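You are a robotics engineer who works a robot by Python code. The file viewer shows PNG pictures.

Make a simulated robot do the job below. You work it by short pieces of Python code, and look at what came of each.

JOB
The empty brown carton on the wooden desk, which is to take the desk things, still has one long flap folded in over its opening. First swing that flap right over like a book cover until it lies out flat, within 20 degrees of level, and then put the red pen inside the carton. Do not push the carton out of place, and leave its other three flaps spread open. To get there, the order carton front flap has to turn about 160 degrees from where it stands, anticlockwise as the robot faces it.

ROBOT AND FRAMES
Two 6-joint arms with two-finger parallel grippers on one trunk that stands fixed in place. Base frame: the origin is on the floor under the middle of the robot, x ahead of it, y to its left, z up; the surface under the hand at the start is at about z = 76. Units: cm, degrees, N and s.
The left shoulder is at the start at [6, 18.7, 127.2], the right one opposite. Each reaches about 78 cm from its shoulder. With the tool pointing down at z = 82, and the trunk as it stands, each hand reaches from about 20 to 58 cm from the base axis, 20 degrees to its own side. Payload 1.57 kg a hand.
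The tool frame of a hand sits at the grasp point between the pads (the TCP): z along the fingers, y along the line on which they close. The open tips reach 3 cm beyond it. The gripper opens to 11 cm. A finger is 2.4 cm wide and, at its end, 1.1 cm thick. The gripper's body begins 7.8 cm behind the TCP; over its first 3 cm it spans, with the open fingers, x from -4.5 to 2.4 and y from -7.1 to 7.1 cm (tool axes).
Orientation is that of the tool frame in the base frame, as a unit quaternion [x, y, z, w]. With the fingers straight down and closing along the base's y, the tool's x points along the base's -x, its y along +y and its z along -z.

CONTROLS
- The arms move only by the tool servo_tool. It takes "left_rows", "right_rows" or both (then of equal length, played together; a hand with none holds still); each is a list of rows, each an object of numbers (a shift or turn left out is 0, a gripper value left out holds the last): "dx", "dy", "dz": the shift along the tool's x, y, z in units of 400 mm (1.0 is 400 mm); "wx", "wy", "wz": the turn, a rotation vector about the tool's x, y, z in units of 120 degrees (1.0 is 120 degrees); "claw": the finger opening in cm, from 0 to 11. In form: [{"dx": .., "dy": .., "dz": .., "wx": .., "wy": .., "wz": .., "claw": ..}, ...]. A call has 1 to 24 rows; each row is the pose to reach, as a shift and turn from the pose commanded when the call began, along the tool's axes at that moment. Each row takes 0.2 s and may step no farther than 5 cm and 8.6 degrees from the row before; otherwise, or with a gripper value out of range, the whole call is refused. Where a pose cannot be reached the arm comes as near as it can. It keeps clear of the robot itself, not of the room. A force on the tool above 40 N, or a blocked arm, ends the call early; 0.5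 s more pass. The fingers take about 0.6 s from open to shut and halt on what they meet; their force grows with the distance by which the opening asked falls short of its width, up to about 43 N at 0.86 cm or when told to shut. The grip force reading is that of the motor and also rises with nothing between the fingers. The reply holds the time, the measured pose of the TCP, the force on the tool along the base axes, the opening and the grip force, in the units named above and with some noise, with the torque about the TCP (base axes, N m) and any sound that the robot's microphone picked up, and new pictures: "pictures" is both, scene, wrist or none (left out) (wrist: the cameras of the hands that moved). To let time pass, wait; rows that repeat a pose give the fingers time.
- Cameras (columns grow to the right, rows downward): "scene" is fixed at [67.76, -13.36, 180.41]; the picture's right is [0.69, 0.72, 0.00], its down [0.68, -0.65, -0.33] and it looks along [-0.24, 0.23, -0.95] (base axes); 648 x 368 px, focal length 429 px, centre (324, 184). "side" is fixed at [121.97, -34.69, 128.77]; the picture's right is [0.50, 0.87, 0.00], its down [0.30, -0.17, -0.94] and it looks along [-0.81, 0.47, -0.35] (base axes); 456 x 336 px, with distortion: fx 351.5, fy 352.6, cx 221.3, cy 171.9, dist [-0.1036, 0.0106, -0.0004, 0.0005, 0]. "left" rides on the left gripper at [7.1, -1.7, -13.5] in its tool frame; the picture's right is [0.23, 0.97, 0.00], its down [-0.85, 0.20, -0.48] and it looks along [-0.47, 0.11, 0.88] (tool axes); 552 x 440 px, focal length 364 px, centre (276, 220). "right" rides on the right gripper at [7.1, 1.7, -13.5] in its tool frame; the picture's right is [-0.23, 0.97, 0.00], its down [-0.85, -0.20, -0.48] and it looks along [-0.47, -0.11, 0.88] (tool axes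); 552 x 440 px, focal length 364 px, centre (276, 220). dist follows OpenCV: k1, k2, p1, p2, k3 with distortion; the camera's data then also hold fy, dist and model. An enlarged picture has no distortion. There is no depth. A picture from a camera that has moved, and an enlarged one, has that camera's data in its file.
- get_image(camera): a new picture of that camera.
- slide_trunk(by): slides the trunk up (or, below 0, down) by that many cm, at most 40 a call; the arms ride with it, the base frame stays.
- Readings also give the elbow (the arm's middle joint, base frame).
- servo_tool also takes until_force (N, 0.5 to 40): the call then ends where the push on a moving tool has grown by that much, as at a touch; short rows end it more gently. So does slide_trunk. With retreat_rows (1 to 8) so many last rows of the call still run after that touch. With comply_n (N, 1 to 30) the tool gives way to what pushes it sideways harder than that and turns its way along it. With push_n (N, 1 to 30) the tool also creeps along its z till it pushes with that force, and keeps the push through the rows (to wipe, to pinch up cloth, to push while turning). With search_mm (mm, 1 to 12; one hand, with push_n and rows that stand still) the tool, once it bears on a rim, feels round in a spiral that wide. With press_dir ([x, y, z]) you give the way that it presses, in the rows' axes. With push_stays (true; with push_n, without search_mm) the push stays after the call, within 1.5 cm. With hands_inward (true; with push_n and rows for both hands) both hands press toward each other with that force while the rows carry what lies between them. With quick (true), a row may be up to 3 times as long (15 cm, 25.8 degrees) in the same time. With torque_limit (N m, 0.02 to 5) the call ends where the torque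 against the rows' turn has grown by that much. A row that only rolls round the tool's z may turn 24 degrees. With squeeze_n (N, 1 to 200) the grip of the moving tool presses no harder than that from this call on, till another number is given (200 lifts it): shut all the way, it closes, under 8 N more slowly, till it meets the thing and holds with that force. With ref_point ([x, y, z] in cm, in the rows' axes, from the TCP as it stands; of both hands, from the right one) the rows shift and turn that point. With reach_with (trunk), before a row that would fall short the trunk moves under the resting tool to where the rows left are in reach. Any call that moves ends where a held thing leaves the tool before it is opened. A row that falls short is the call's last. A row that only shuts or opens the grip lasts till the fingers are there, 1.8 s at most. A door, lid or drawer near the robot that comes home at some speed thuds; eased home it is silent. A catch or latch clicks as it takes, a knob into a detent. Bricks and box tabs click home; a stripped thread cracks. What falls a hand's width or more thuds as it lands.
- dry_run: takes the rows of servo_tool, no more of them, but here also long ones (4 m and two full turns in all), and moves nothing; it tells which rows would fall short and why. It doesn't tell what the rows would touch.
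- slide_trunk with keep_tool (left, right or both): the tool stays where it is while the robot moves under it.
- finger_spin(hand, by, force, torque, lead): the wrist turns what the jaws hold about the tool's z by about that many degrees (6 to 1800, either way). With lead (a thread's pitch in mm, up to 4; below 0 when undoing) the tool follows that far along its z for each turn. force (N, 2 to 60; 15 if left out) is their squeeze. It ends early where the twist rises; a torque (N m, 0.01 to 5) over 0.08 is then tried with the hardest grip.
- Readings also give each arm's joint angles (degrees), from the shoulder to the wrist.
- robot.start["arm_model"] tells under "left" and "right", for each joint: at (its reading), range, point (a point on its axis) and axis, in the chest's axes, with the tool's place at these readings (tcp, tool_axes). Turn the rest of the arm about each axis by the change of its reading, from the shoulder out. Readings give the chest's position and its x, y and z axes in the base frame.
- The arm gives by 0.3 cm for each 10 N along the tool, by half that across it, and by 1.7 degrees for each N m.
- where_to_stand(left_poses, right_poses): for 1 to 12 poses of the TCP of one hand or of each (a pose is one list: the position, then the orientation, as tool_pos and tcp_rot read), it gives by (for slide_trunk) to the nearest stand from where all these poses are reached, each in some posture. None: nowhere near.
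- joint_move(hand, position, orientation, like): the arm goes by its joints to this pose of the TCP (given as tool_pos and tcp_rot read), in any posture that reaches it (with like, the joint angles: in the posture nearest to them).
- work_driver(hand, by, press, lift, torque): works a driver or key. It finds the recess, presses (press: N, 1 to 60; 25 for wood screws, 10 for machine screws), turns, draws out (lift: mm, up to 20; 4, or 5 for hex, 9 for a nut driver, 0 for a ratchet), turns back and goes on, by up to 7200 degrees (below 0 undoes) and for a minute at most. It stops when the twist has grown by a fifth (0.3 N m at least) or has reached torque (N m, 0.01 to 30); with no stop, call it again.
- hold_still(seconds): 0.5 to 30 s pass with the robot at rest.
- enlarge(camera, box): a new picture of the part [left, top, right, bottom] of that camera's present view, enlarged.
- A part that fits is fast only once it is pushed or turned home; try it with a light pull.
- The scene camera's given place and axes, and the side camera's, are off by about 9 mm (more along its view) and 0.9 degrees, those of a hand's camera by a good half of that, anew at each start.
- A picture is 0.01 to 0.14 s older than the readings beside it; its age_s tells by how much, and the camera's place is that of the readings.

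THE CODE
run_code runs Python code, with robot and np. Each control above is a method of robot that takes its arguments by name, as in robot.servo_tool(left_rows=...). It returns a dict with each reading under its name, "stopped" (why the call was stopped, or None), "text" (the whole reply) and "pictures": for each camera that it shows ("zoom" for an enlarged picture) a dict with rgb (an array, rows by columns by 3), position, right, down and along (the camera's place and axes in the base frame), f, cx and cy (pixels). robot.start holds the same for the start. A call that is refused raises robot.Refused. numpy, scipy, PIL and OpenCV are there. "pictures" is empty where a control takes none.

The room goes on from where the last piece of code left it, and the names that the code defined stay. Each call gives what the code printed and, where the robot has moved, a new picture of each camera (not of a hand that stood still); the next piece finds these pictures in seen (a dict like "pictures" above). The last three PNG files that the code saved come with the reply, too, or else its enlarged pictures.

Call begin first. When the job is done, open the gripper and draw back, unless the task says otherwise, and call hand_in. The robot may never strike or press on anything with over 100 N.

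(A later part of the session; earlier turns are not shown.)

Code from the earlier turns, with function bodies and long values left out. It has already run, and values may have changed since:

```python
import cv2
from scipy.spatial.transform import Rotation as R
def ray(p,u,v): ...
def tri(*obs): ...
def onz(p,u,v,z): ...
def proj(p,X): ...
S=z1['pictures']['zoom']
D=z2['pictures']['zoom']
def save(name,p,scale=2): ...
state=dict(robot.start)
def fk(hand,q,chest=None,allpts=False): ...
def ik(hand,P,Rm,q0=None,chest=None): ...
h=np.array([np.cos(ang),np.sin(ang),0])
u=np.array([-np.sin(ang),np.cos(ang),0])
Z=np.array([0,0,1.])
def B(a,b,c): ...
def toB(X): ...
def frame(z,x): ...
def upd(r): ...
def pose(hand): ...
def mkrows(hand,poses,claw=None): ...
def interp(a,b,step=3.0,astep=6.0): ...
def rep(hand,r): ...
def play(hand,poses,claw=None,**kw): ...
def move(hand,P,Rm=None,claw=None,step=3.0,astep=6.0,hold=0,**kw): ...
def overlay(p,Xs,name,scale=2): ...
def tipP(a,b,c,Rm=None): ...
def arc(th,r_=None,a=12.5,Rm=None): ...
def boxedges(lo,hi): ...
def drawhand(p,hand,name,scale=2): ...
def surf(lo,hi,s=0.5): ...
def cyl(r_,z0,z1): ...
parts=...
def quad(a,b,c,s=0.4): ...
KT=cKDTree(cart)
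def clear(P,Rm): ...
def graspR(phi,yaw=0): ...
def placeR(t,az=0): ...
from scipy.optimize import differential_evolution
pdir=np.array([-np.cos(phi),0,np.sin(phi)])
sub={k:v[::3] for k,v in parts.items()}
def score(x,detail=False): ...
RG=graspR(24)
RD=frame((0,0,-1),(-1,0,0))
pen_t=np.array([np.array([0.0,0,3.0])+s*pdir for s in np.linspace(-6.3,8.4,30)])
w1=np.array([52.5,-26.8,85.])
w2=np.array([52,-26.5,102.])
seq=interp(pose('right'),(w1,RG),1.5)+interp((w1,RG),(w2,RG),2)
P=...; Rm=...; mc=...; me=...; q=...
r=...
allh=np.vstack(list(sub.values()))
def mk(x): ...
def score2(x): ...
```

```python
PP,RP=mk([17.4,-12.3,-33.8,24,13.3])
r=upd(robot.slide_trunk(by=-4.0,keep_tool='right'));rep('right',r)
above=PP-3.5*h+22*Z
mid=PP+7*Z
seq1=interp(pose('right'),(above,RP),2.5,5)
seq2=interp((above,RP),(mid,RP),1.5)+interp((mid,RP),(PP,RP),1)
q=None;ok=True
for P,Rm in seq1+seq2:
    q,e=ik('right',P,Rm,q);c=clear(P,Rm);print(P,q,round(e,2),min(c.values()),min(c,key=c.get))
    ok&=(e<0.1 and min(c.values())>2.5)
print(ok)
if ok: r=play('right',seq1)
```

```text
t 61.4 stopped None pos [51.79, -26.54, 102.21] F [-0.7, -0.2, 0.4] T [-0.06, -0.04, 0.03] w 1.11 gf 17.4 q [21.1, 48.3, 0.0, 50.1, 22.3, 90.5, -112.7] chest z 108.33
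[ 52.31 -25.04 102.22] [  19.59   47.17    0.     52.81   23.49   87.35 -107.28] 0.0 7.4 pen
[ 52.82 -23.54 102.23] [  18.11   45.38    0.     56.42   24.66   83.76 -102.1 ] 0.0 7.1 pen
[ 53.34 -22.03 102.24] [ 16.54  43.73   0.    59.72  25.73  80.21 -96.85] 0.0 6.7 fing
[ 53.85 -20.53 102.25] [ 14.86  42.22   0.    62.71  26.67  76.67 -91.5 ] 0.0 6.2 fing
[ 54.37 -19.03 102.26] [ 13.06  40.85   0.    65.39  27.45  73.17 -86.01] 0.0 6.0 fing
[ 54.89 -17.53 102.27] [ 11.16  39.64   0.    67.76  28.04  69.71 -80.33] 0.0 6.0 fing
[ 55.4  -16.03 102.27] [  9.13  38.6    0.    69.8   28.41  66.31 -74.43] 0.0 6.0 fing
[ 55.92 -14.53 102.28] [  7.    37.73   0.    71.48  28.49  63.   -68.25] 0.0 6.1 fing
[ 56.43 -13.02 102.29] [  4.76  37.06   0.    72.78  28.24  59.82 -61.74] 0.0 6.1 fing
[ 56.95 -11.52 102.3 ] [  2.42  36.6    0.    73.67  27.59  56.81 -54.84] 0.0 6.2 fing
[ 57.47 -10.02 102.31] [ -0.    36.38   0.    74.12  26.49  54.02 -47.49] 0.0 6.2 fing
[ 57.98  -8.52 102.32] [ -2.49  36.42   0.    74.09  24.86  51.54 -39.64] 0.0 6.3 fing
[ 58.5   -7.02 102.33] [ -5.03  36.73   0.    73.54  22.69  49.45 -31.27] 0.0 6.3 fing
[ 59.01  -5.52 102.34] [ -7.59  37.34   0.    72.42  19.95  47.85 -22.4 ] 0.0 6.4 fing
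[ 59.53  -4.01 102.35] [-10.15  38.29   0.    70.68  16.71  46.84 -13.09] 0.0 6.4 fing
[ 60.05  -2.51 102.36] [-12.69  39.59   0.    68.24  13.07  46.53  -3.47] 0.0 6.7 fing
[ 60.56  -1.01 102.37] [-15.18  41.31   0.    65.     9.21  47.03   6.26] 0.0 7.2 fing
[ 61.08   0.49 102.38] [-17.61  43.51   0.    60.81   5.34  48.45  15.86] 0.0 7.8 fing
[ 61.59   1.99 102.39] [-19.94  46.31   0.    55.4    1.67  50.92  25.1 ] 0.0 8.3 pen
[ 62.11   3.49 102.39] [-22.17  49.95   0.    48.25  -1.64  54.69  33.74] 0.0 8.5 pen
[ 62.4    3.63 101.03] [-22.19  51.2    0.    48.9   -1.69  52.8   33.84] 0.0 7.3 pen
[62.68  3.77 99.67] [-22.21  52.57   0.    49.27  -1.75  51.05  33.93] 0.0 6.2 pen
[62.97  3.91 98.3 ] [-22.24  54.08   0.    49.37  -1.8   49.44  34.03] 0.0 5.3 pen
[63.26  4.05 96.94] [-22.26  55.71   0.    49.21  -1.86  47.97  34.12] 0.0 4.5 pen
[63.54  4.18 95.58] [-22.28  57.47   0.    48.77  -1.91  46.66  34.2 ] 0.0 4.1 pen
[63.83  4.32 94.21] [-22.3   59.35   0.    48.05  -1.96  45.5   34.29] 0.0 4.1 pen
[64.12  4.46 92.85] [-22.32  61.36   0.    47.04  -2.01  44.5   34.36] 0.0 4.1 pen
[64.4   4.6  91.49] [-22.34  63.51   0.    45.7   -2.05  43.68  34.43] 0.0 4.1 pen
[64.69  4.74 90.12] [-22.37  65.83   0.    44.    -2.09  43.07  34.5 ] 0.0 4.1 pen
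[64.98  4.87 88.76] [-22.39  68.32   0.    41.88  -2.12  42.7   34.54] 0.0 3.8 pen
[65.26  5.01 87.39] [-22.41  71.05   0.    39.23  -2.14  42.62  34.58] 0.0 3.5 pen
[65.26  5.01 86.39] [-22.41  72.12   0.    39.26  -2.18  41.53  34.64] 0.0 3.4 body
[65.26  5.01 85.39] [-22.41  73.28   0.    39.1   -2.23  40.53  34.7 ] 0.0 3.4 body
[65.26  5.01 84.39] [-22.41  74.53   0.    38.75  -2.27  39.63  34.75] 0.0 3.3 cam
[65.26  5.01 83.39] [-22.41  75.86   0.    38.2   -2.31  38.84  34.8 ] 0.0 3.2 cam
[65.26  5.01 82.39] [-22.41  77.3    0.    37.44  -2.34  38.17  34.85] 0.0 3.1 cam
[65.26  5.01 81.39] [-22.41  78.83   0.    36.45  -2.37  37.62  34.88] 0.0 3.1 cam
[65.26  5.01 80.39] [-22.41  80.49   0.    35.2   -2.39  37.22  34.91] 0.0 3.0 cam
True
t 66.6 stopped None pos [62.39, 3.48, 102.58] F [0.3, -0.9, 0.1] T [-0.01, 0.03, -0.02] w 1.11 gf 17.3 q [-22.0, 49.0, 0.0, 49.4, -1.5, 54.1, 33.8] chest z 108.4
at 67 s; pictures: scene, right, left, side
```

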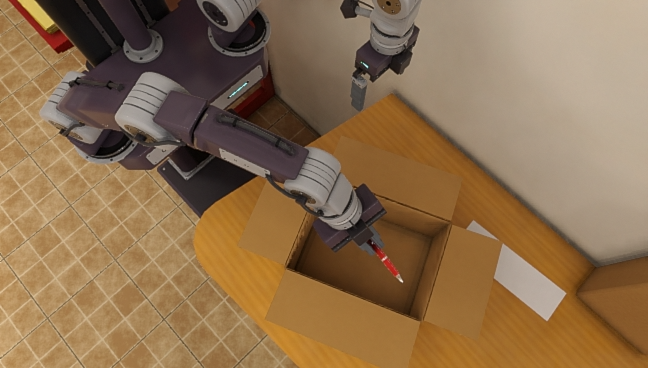

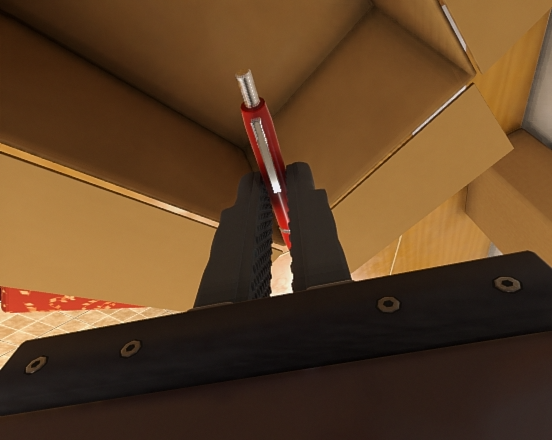

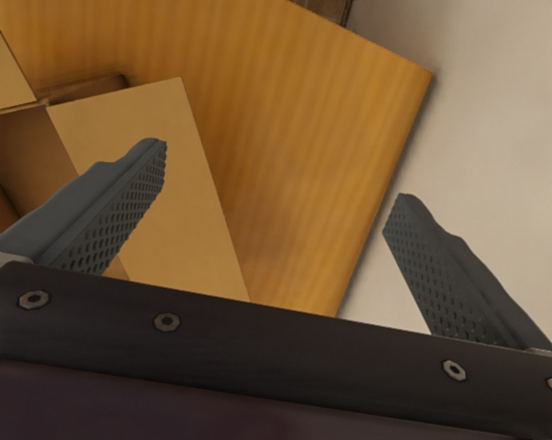

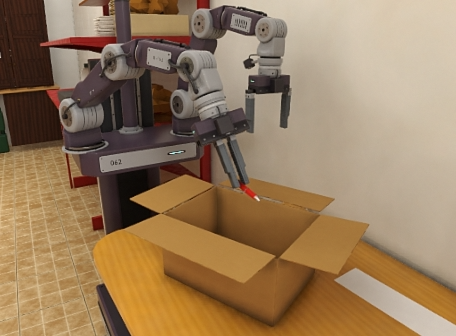

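```python
r=move('right',mid,RP,step=1.5)
r=move('right',PP+3.5*Z,RP,step=1,until_force=3)
ZD=robot.enlarge(camera='side',box=[120,110,380,310])['pictures']['zoom']
ZS=robot.enlarge(camera='scene',box=[250,150,490,340])['pictures']['zoom']
```

```text
t 69.2 stopped None pos [65.22, 4.95, 87.12] F [0.2, -0.2, 0.1] T [0.0, 0.0, 0.01] w 1.11 gf 17.5 q [-22.4, 69.1, 0.0, 43.1, -2.3, 40.5, 35.1] chest z 108.4
t 71.0 stopped None pos [65.16, 4.94, 84.23] F [0.2, 0.4, -0.3] T [0.03, -0.01, 0.01] w 1.11 gf 17.3 q [-22.3, 73.1, 0.0, 42.0, -2.0, 37.6, 34.3] chest z 108.4
at 71 s; pictures: scene, right, side, 064_zoom.png, 065_zoom.png
```

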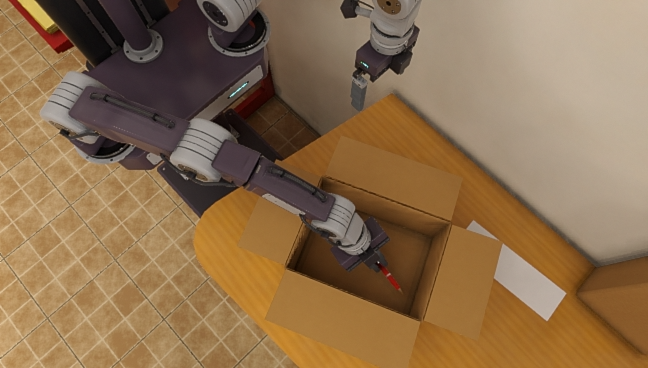

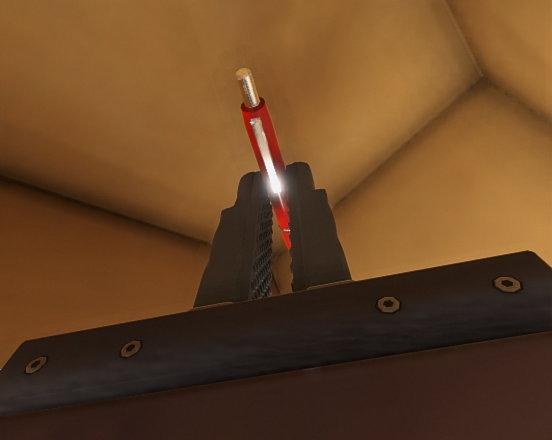

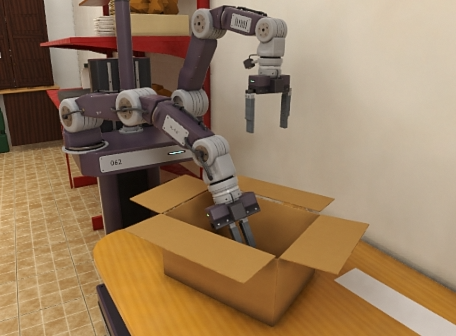

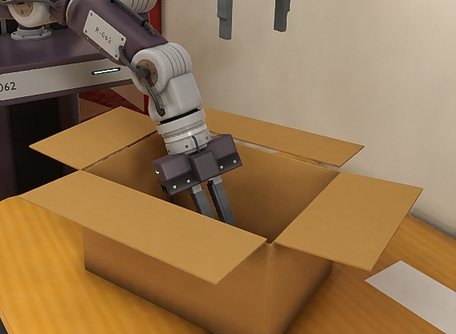

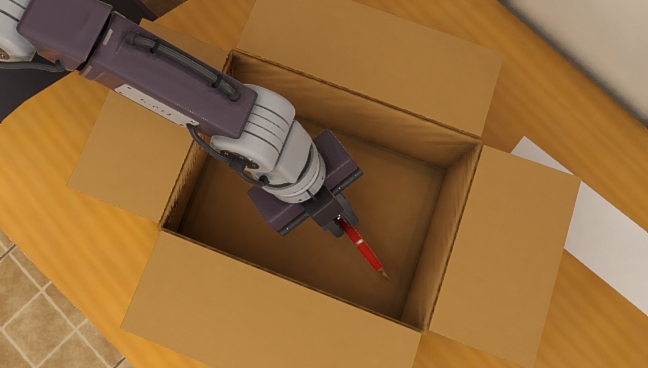

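```python
r=move('right',PP+0.8*Z,RP,step=0.8,until_force=3)
if not r['stopped']: r=move('right',PP-0.2*Z,RP,step=0.2,hold=3,until_force=2.5)
P,Rm=pose('right');print('pen axis z',(P+pen_t@Rm.T)[[0,-1]],state.get('right_mean force'),clear(P,Rm))
ZS=robot.enlarge(camera='scene',box=[250,150,490,340])['pictures']['zoom']
```

```text
t 72.6 stopped None pos [65.29, 5.13, 81.04] F [0.6, -0.3, -0.9] T [0.0, 0.02, 0.01] w 1.11 gf 18.1 q [-22.4, 77.9, 0.0, 38.8, -2.2, 36.1, 34.6] chest z 108.4
t 74.3 stopped None pos [65.27, 4.97, 80.27] F [-0.5, -0.5, -0.9] T [-0.01, -0.01, -0.03] w 1.11 gf 17.4 q [-22.6, 79.2, 0.0, 38.0, -3.5, 35.5, 36.0] chest z 108.4
pen axis z [[60.34  6.32 77.58]
 [74.89  4.19 77.64]] [0.02, 0.29, -0.11] {'fing': 5.6, 'body': 3.4, 'wrist': 5.4, 'cam': 2.9, 'pen': 3.5}
at 74 s; pictures: scene, right, side, 069_zoom.png
```

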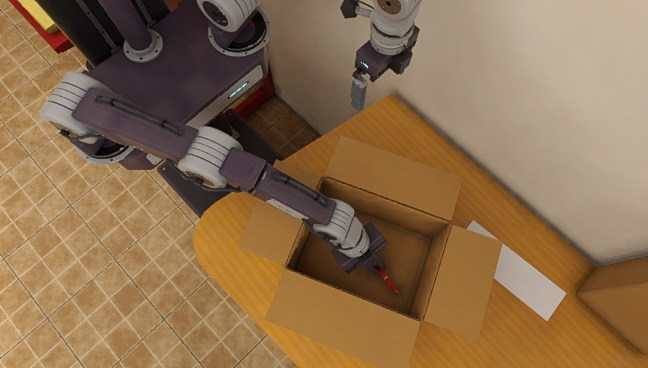

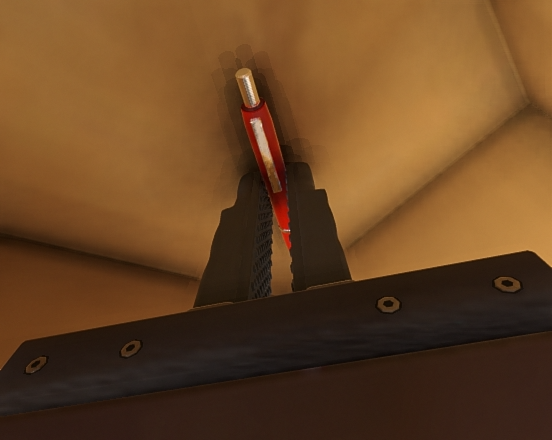

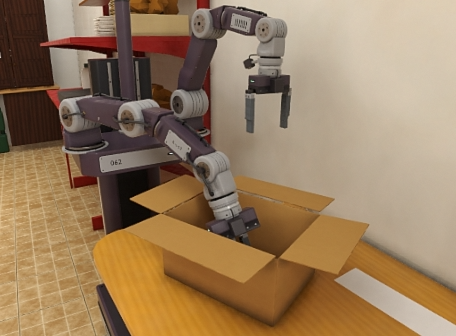

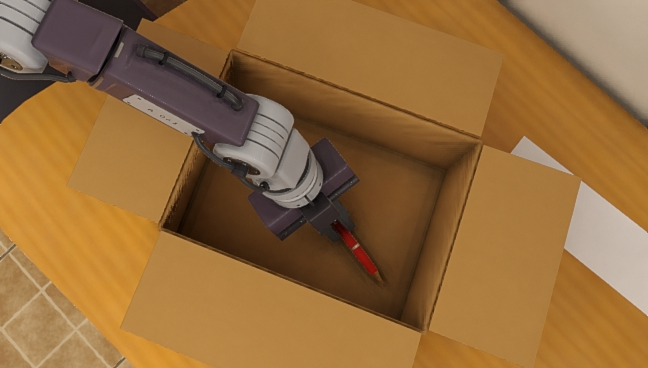

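```python
r=upd(robot.servo_tool(right_rows=[{'claw':1.6}]*3+[{'claw':2.2}]*4));rep('right',r)
P,Rm=pose('right')
r=move('right',P+1.5*Z,RP,step=0.5,until_force=3)
if not r['stopped']:
    r=move('right',mid,RP,step=1,claw=2.8)
    r=move('right',above,RP,step=1.5)
ZS=robot.enlarge(camera='scene',box=[250,150,490,340])['pictures']['zoom']
```

```text
t 76.3 stopped None pos [65.33, 4.99, 80.22] F [0.3, 0.3, 0.4] T [0.03, 0.0, -0.04] w 2.18 gf 0.1 q [-22.5, 78.8, 0.0, 39.1, -3.2, 34.5, 35.9] chest z 108.4
t 77.5 stopped None pos [65.33, 5.09, 81.82] F [0.5, -0.4, 0.2] T [0.03, 0.03, 0.0] w 2.18 gf 0.1 q [-22.3, 77.4, 0.0, 38.2, -2.2, 37.4, 34.5] chest z 108.4
t 79.0 stopped None pos [65.24, 4.98, 87.3] F [0.2, 0.1, 0.6] T [0.0, 0.05, 0.0] w 2.79 gf 0.0 q [-22.2, 69.2, 0.0, 43.1, -1.7, 40.3, 33.9] chest z 108.4
t 81.5 stopped None pos [62.13, 3.28, 102.42] F [0.7, 0.0, 1.0] T [-0.02, 0.0, -0.01] w 2.79 gf 0.0 q [-21.9, 48.5, 0.0, 50.7, -1.5, 53.4, 33.7] chest z 108.4
at 82 s; pictures: scene, right, side, 075_zoom.png
```

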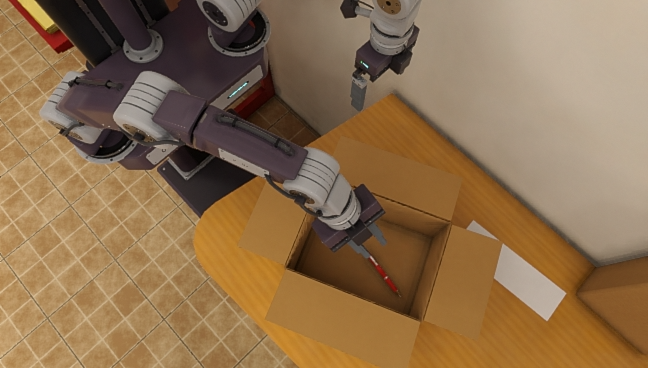

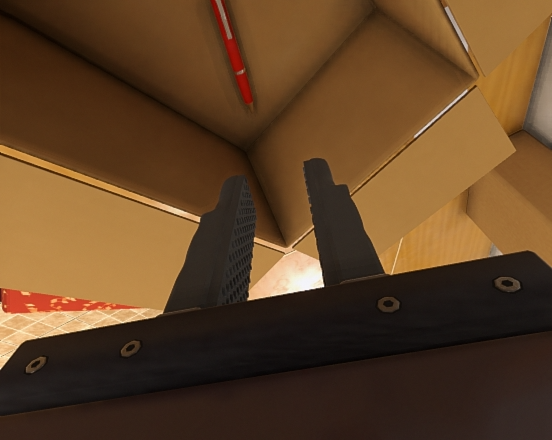

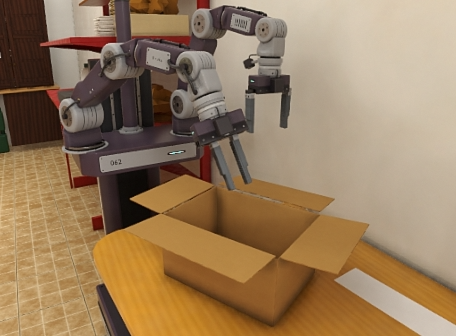

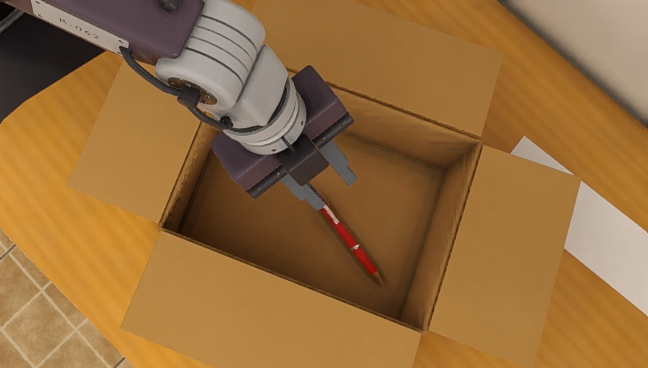

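```python
r=upd(robot.slide_trunk(by=15));rep('right',r)
r=move('right',[42,-18,119],RD,claw=11)
r=upd(robot.hold_still(seconds=8))
FS=robot.enlarge(camera='scene',box=[220,140,520,368])['pictures']['zoom']
FD=robot.enlarge(camera='side',box=[90,160,390,336])['pictures']['zoom']
# shift of carton corners against the start pictures
def shift(a,b,x,y,w=9,s=8):
    A=cv2.cvtColor(a['rgb'],cv2.COLOR_RGB2GRAY)[y-w:y+w+1,x-w:x+w+1];Bq=cv2.cvtColor(b['rgb'],cv2.COLOR_RGB2GRAY)[y-w-s:y+w+s+1,x-w-s:x+w+s+1]
    m=cv2.matchTemplate(Bq,A,cv2.TM_CCOEFF_NORMED);_,v,_,l=cv2.minMaxLoc(m);return (l[0]-s,l[1]-s),round(v,2)
print('scene',[shift(S,FS,*p) for p in[(190,206),(406,292),(538,168),(491,129)]])
print('side',[shift(D,FD,*p) for p in[(274,292),(64,102),(417,139),(56,147),(281,189)]])
```

```text
t 83.9 stopped None pos [62.2, 3.42, 117.31] F [0.1, 0.3, 0.7] T [0.0, 0.0, -0.01] w 2.79 gf 0.1 q [-22.0, 48.7, 0.0, 49.6, -1.6, 54.5, 33.8] chest z 123.08
t 86.5 stopped None pos [42.05, -18.15, 119.03] F [0.6, 0.8, 0.3] T [0.02, -0.01, -0.02] w 10.98 gf 0.1 q [-0.8, 16.4, 0.0, 95.0, 0.3, 68.6, 0.9] chest z 123.1
scene [((0, 0), 1.0), ((0, 0), 1.0), ((0, 0), 0.99), ((0, 0), 1.0)]
side [((0, 0), 1.0), ((0, 0), 0.98), ((0, 0), 0.97), ((0, 0), 0.99), ((0, 0), 0.97)]
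at 95 s; pictures: scene, right, left, side, 080_zoom.png, 081_zoom.png
```

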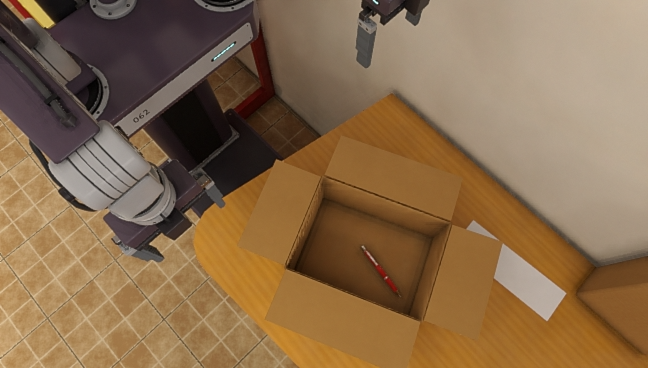

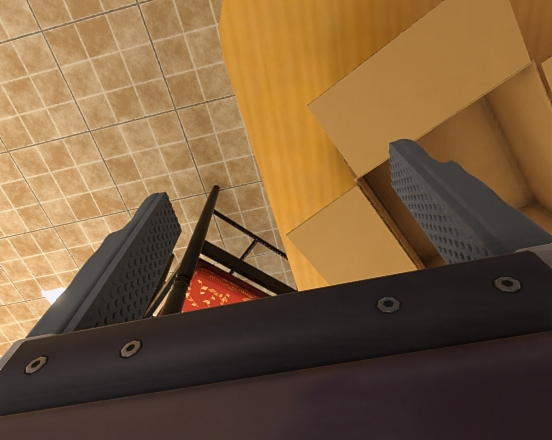

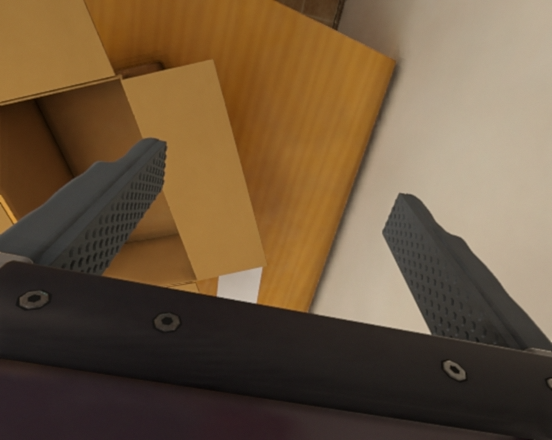

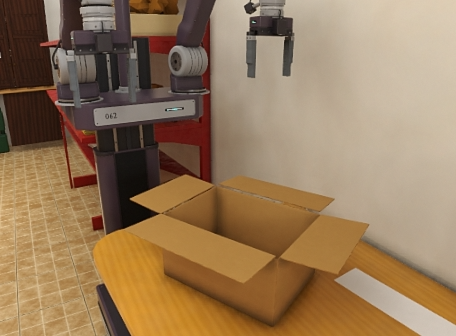

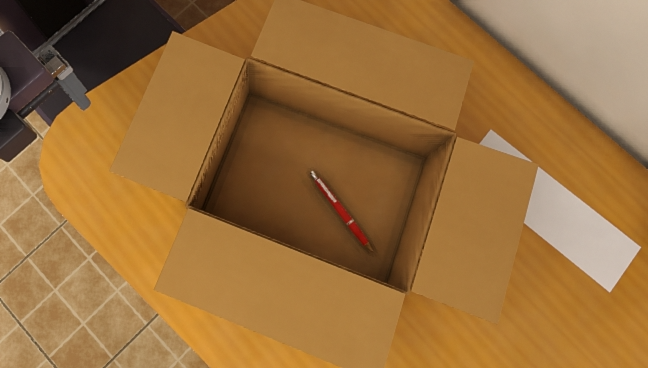

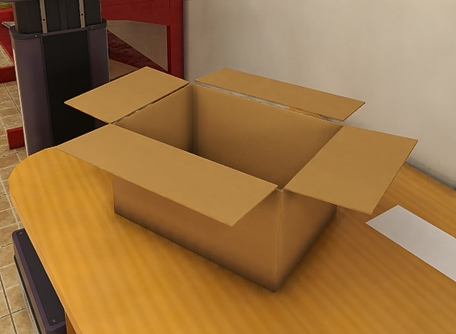

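```python
LF=seen['left'];SF=seen['scene']
for n,f_,h_ in [('far',[(FS,473,61),(FD,365,102),(LF,265,265)],[(FS,455,130),(FD,343,120),(LF,197,280)]),('near',[(SF,340,137),(FD,226,68),(LF,213,60)],[(FS,250,56),(FD,195,80),(LF,122,79)])]:
    Xf,e=tri(*f_);Xh,e2=tri(*h_);print(n,toB(Xf),e,toB(Xh),e2,'deg above level',round(np.degrees(np.arctan2((Xf-Xh)[2],(Xf-Xh)@u)),1))
```

```text
far [29.34 10.66 -0.4 ] [0.5, 0.33, 0.29] [29.21  0.12  0.45] [0.33, 0.22, 0.25] deg above level -4.6
near [ 0.64 11.14 -0.7 ] [0.49, 0.35, 0.15] [0.35 0.67 0.24] [0.13, 0.17, 0.04] deg above level -5.1
at 95 s; pictures: none, as the robot has not moved
```

Request:
hand_in()

```text
Handed in.
```

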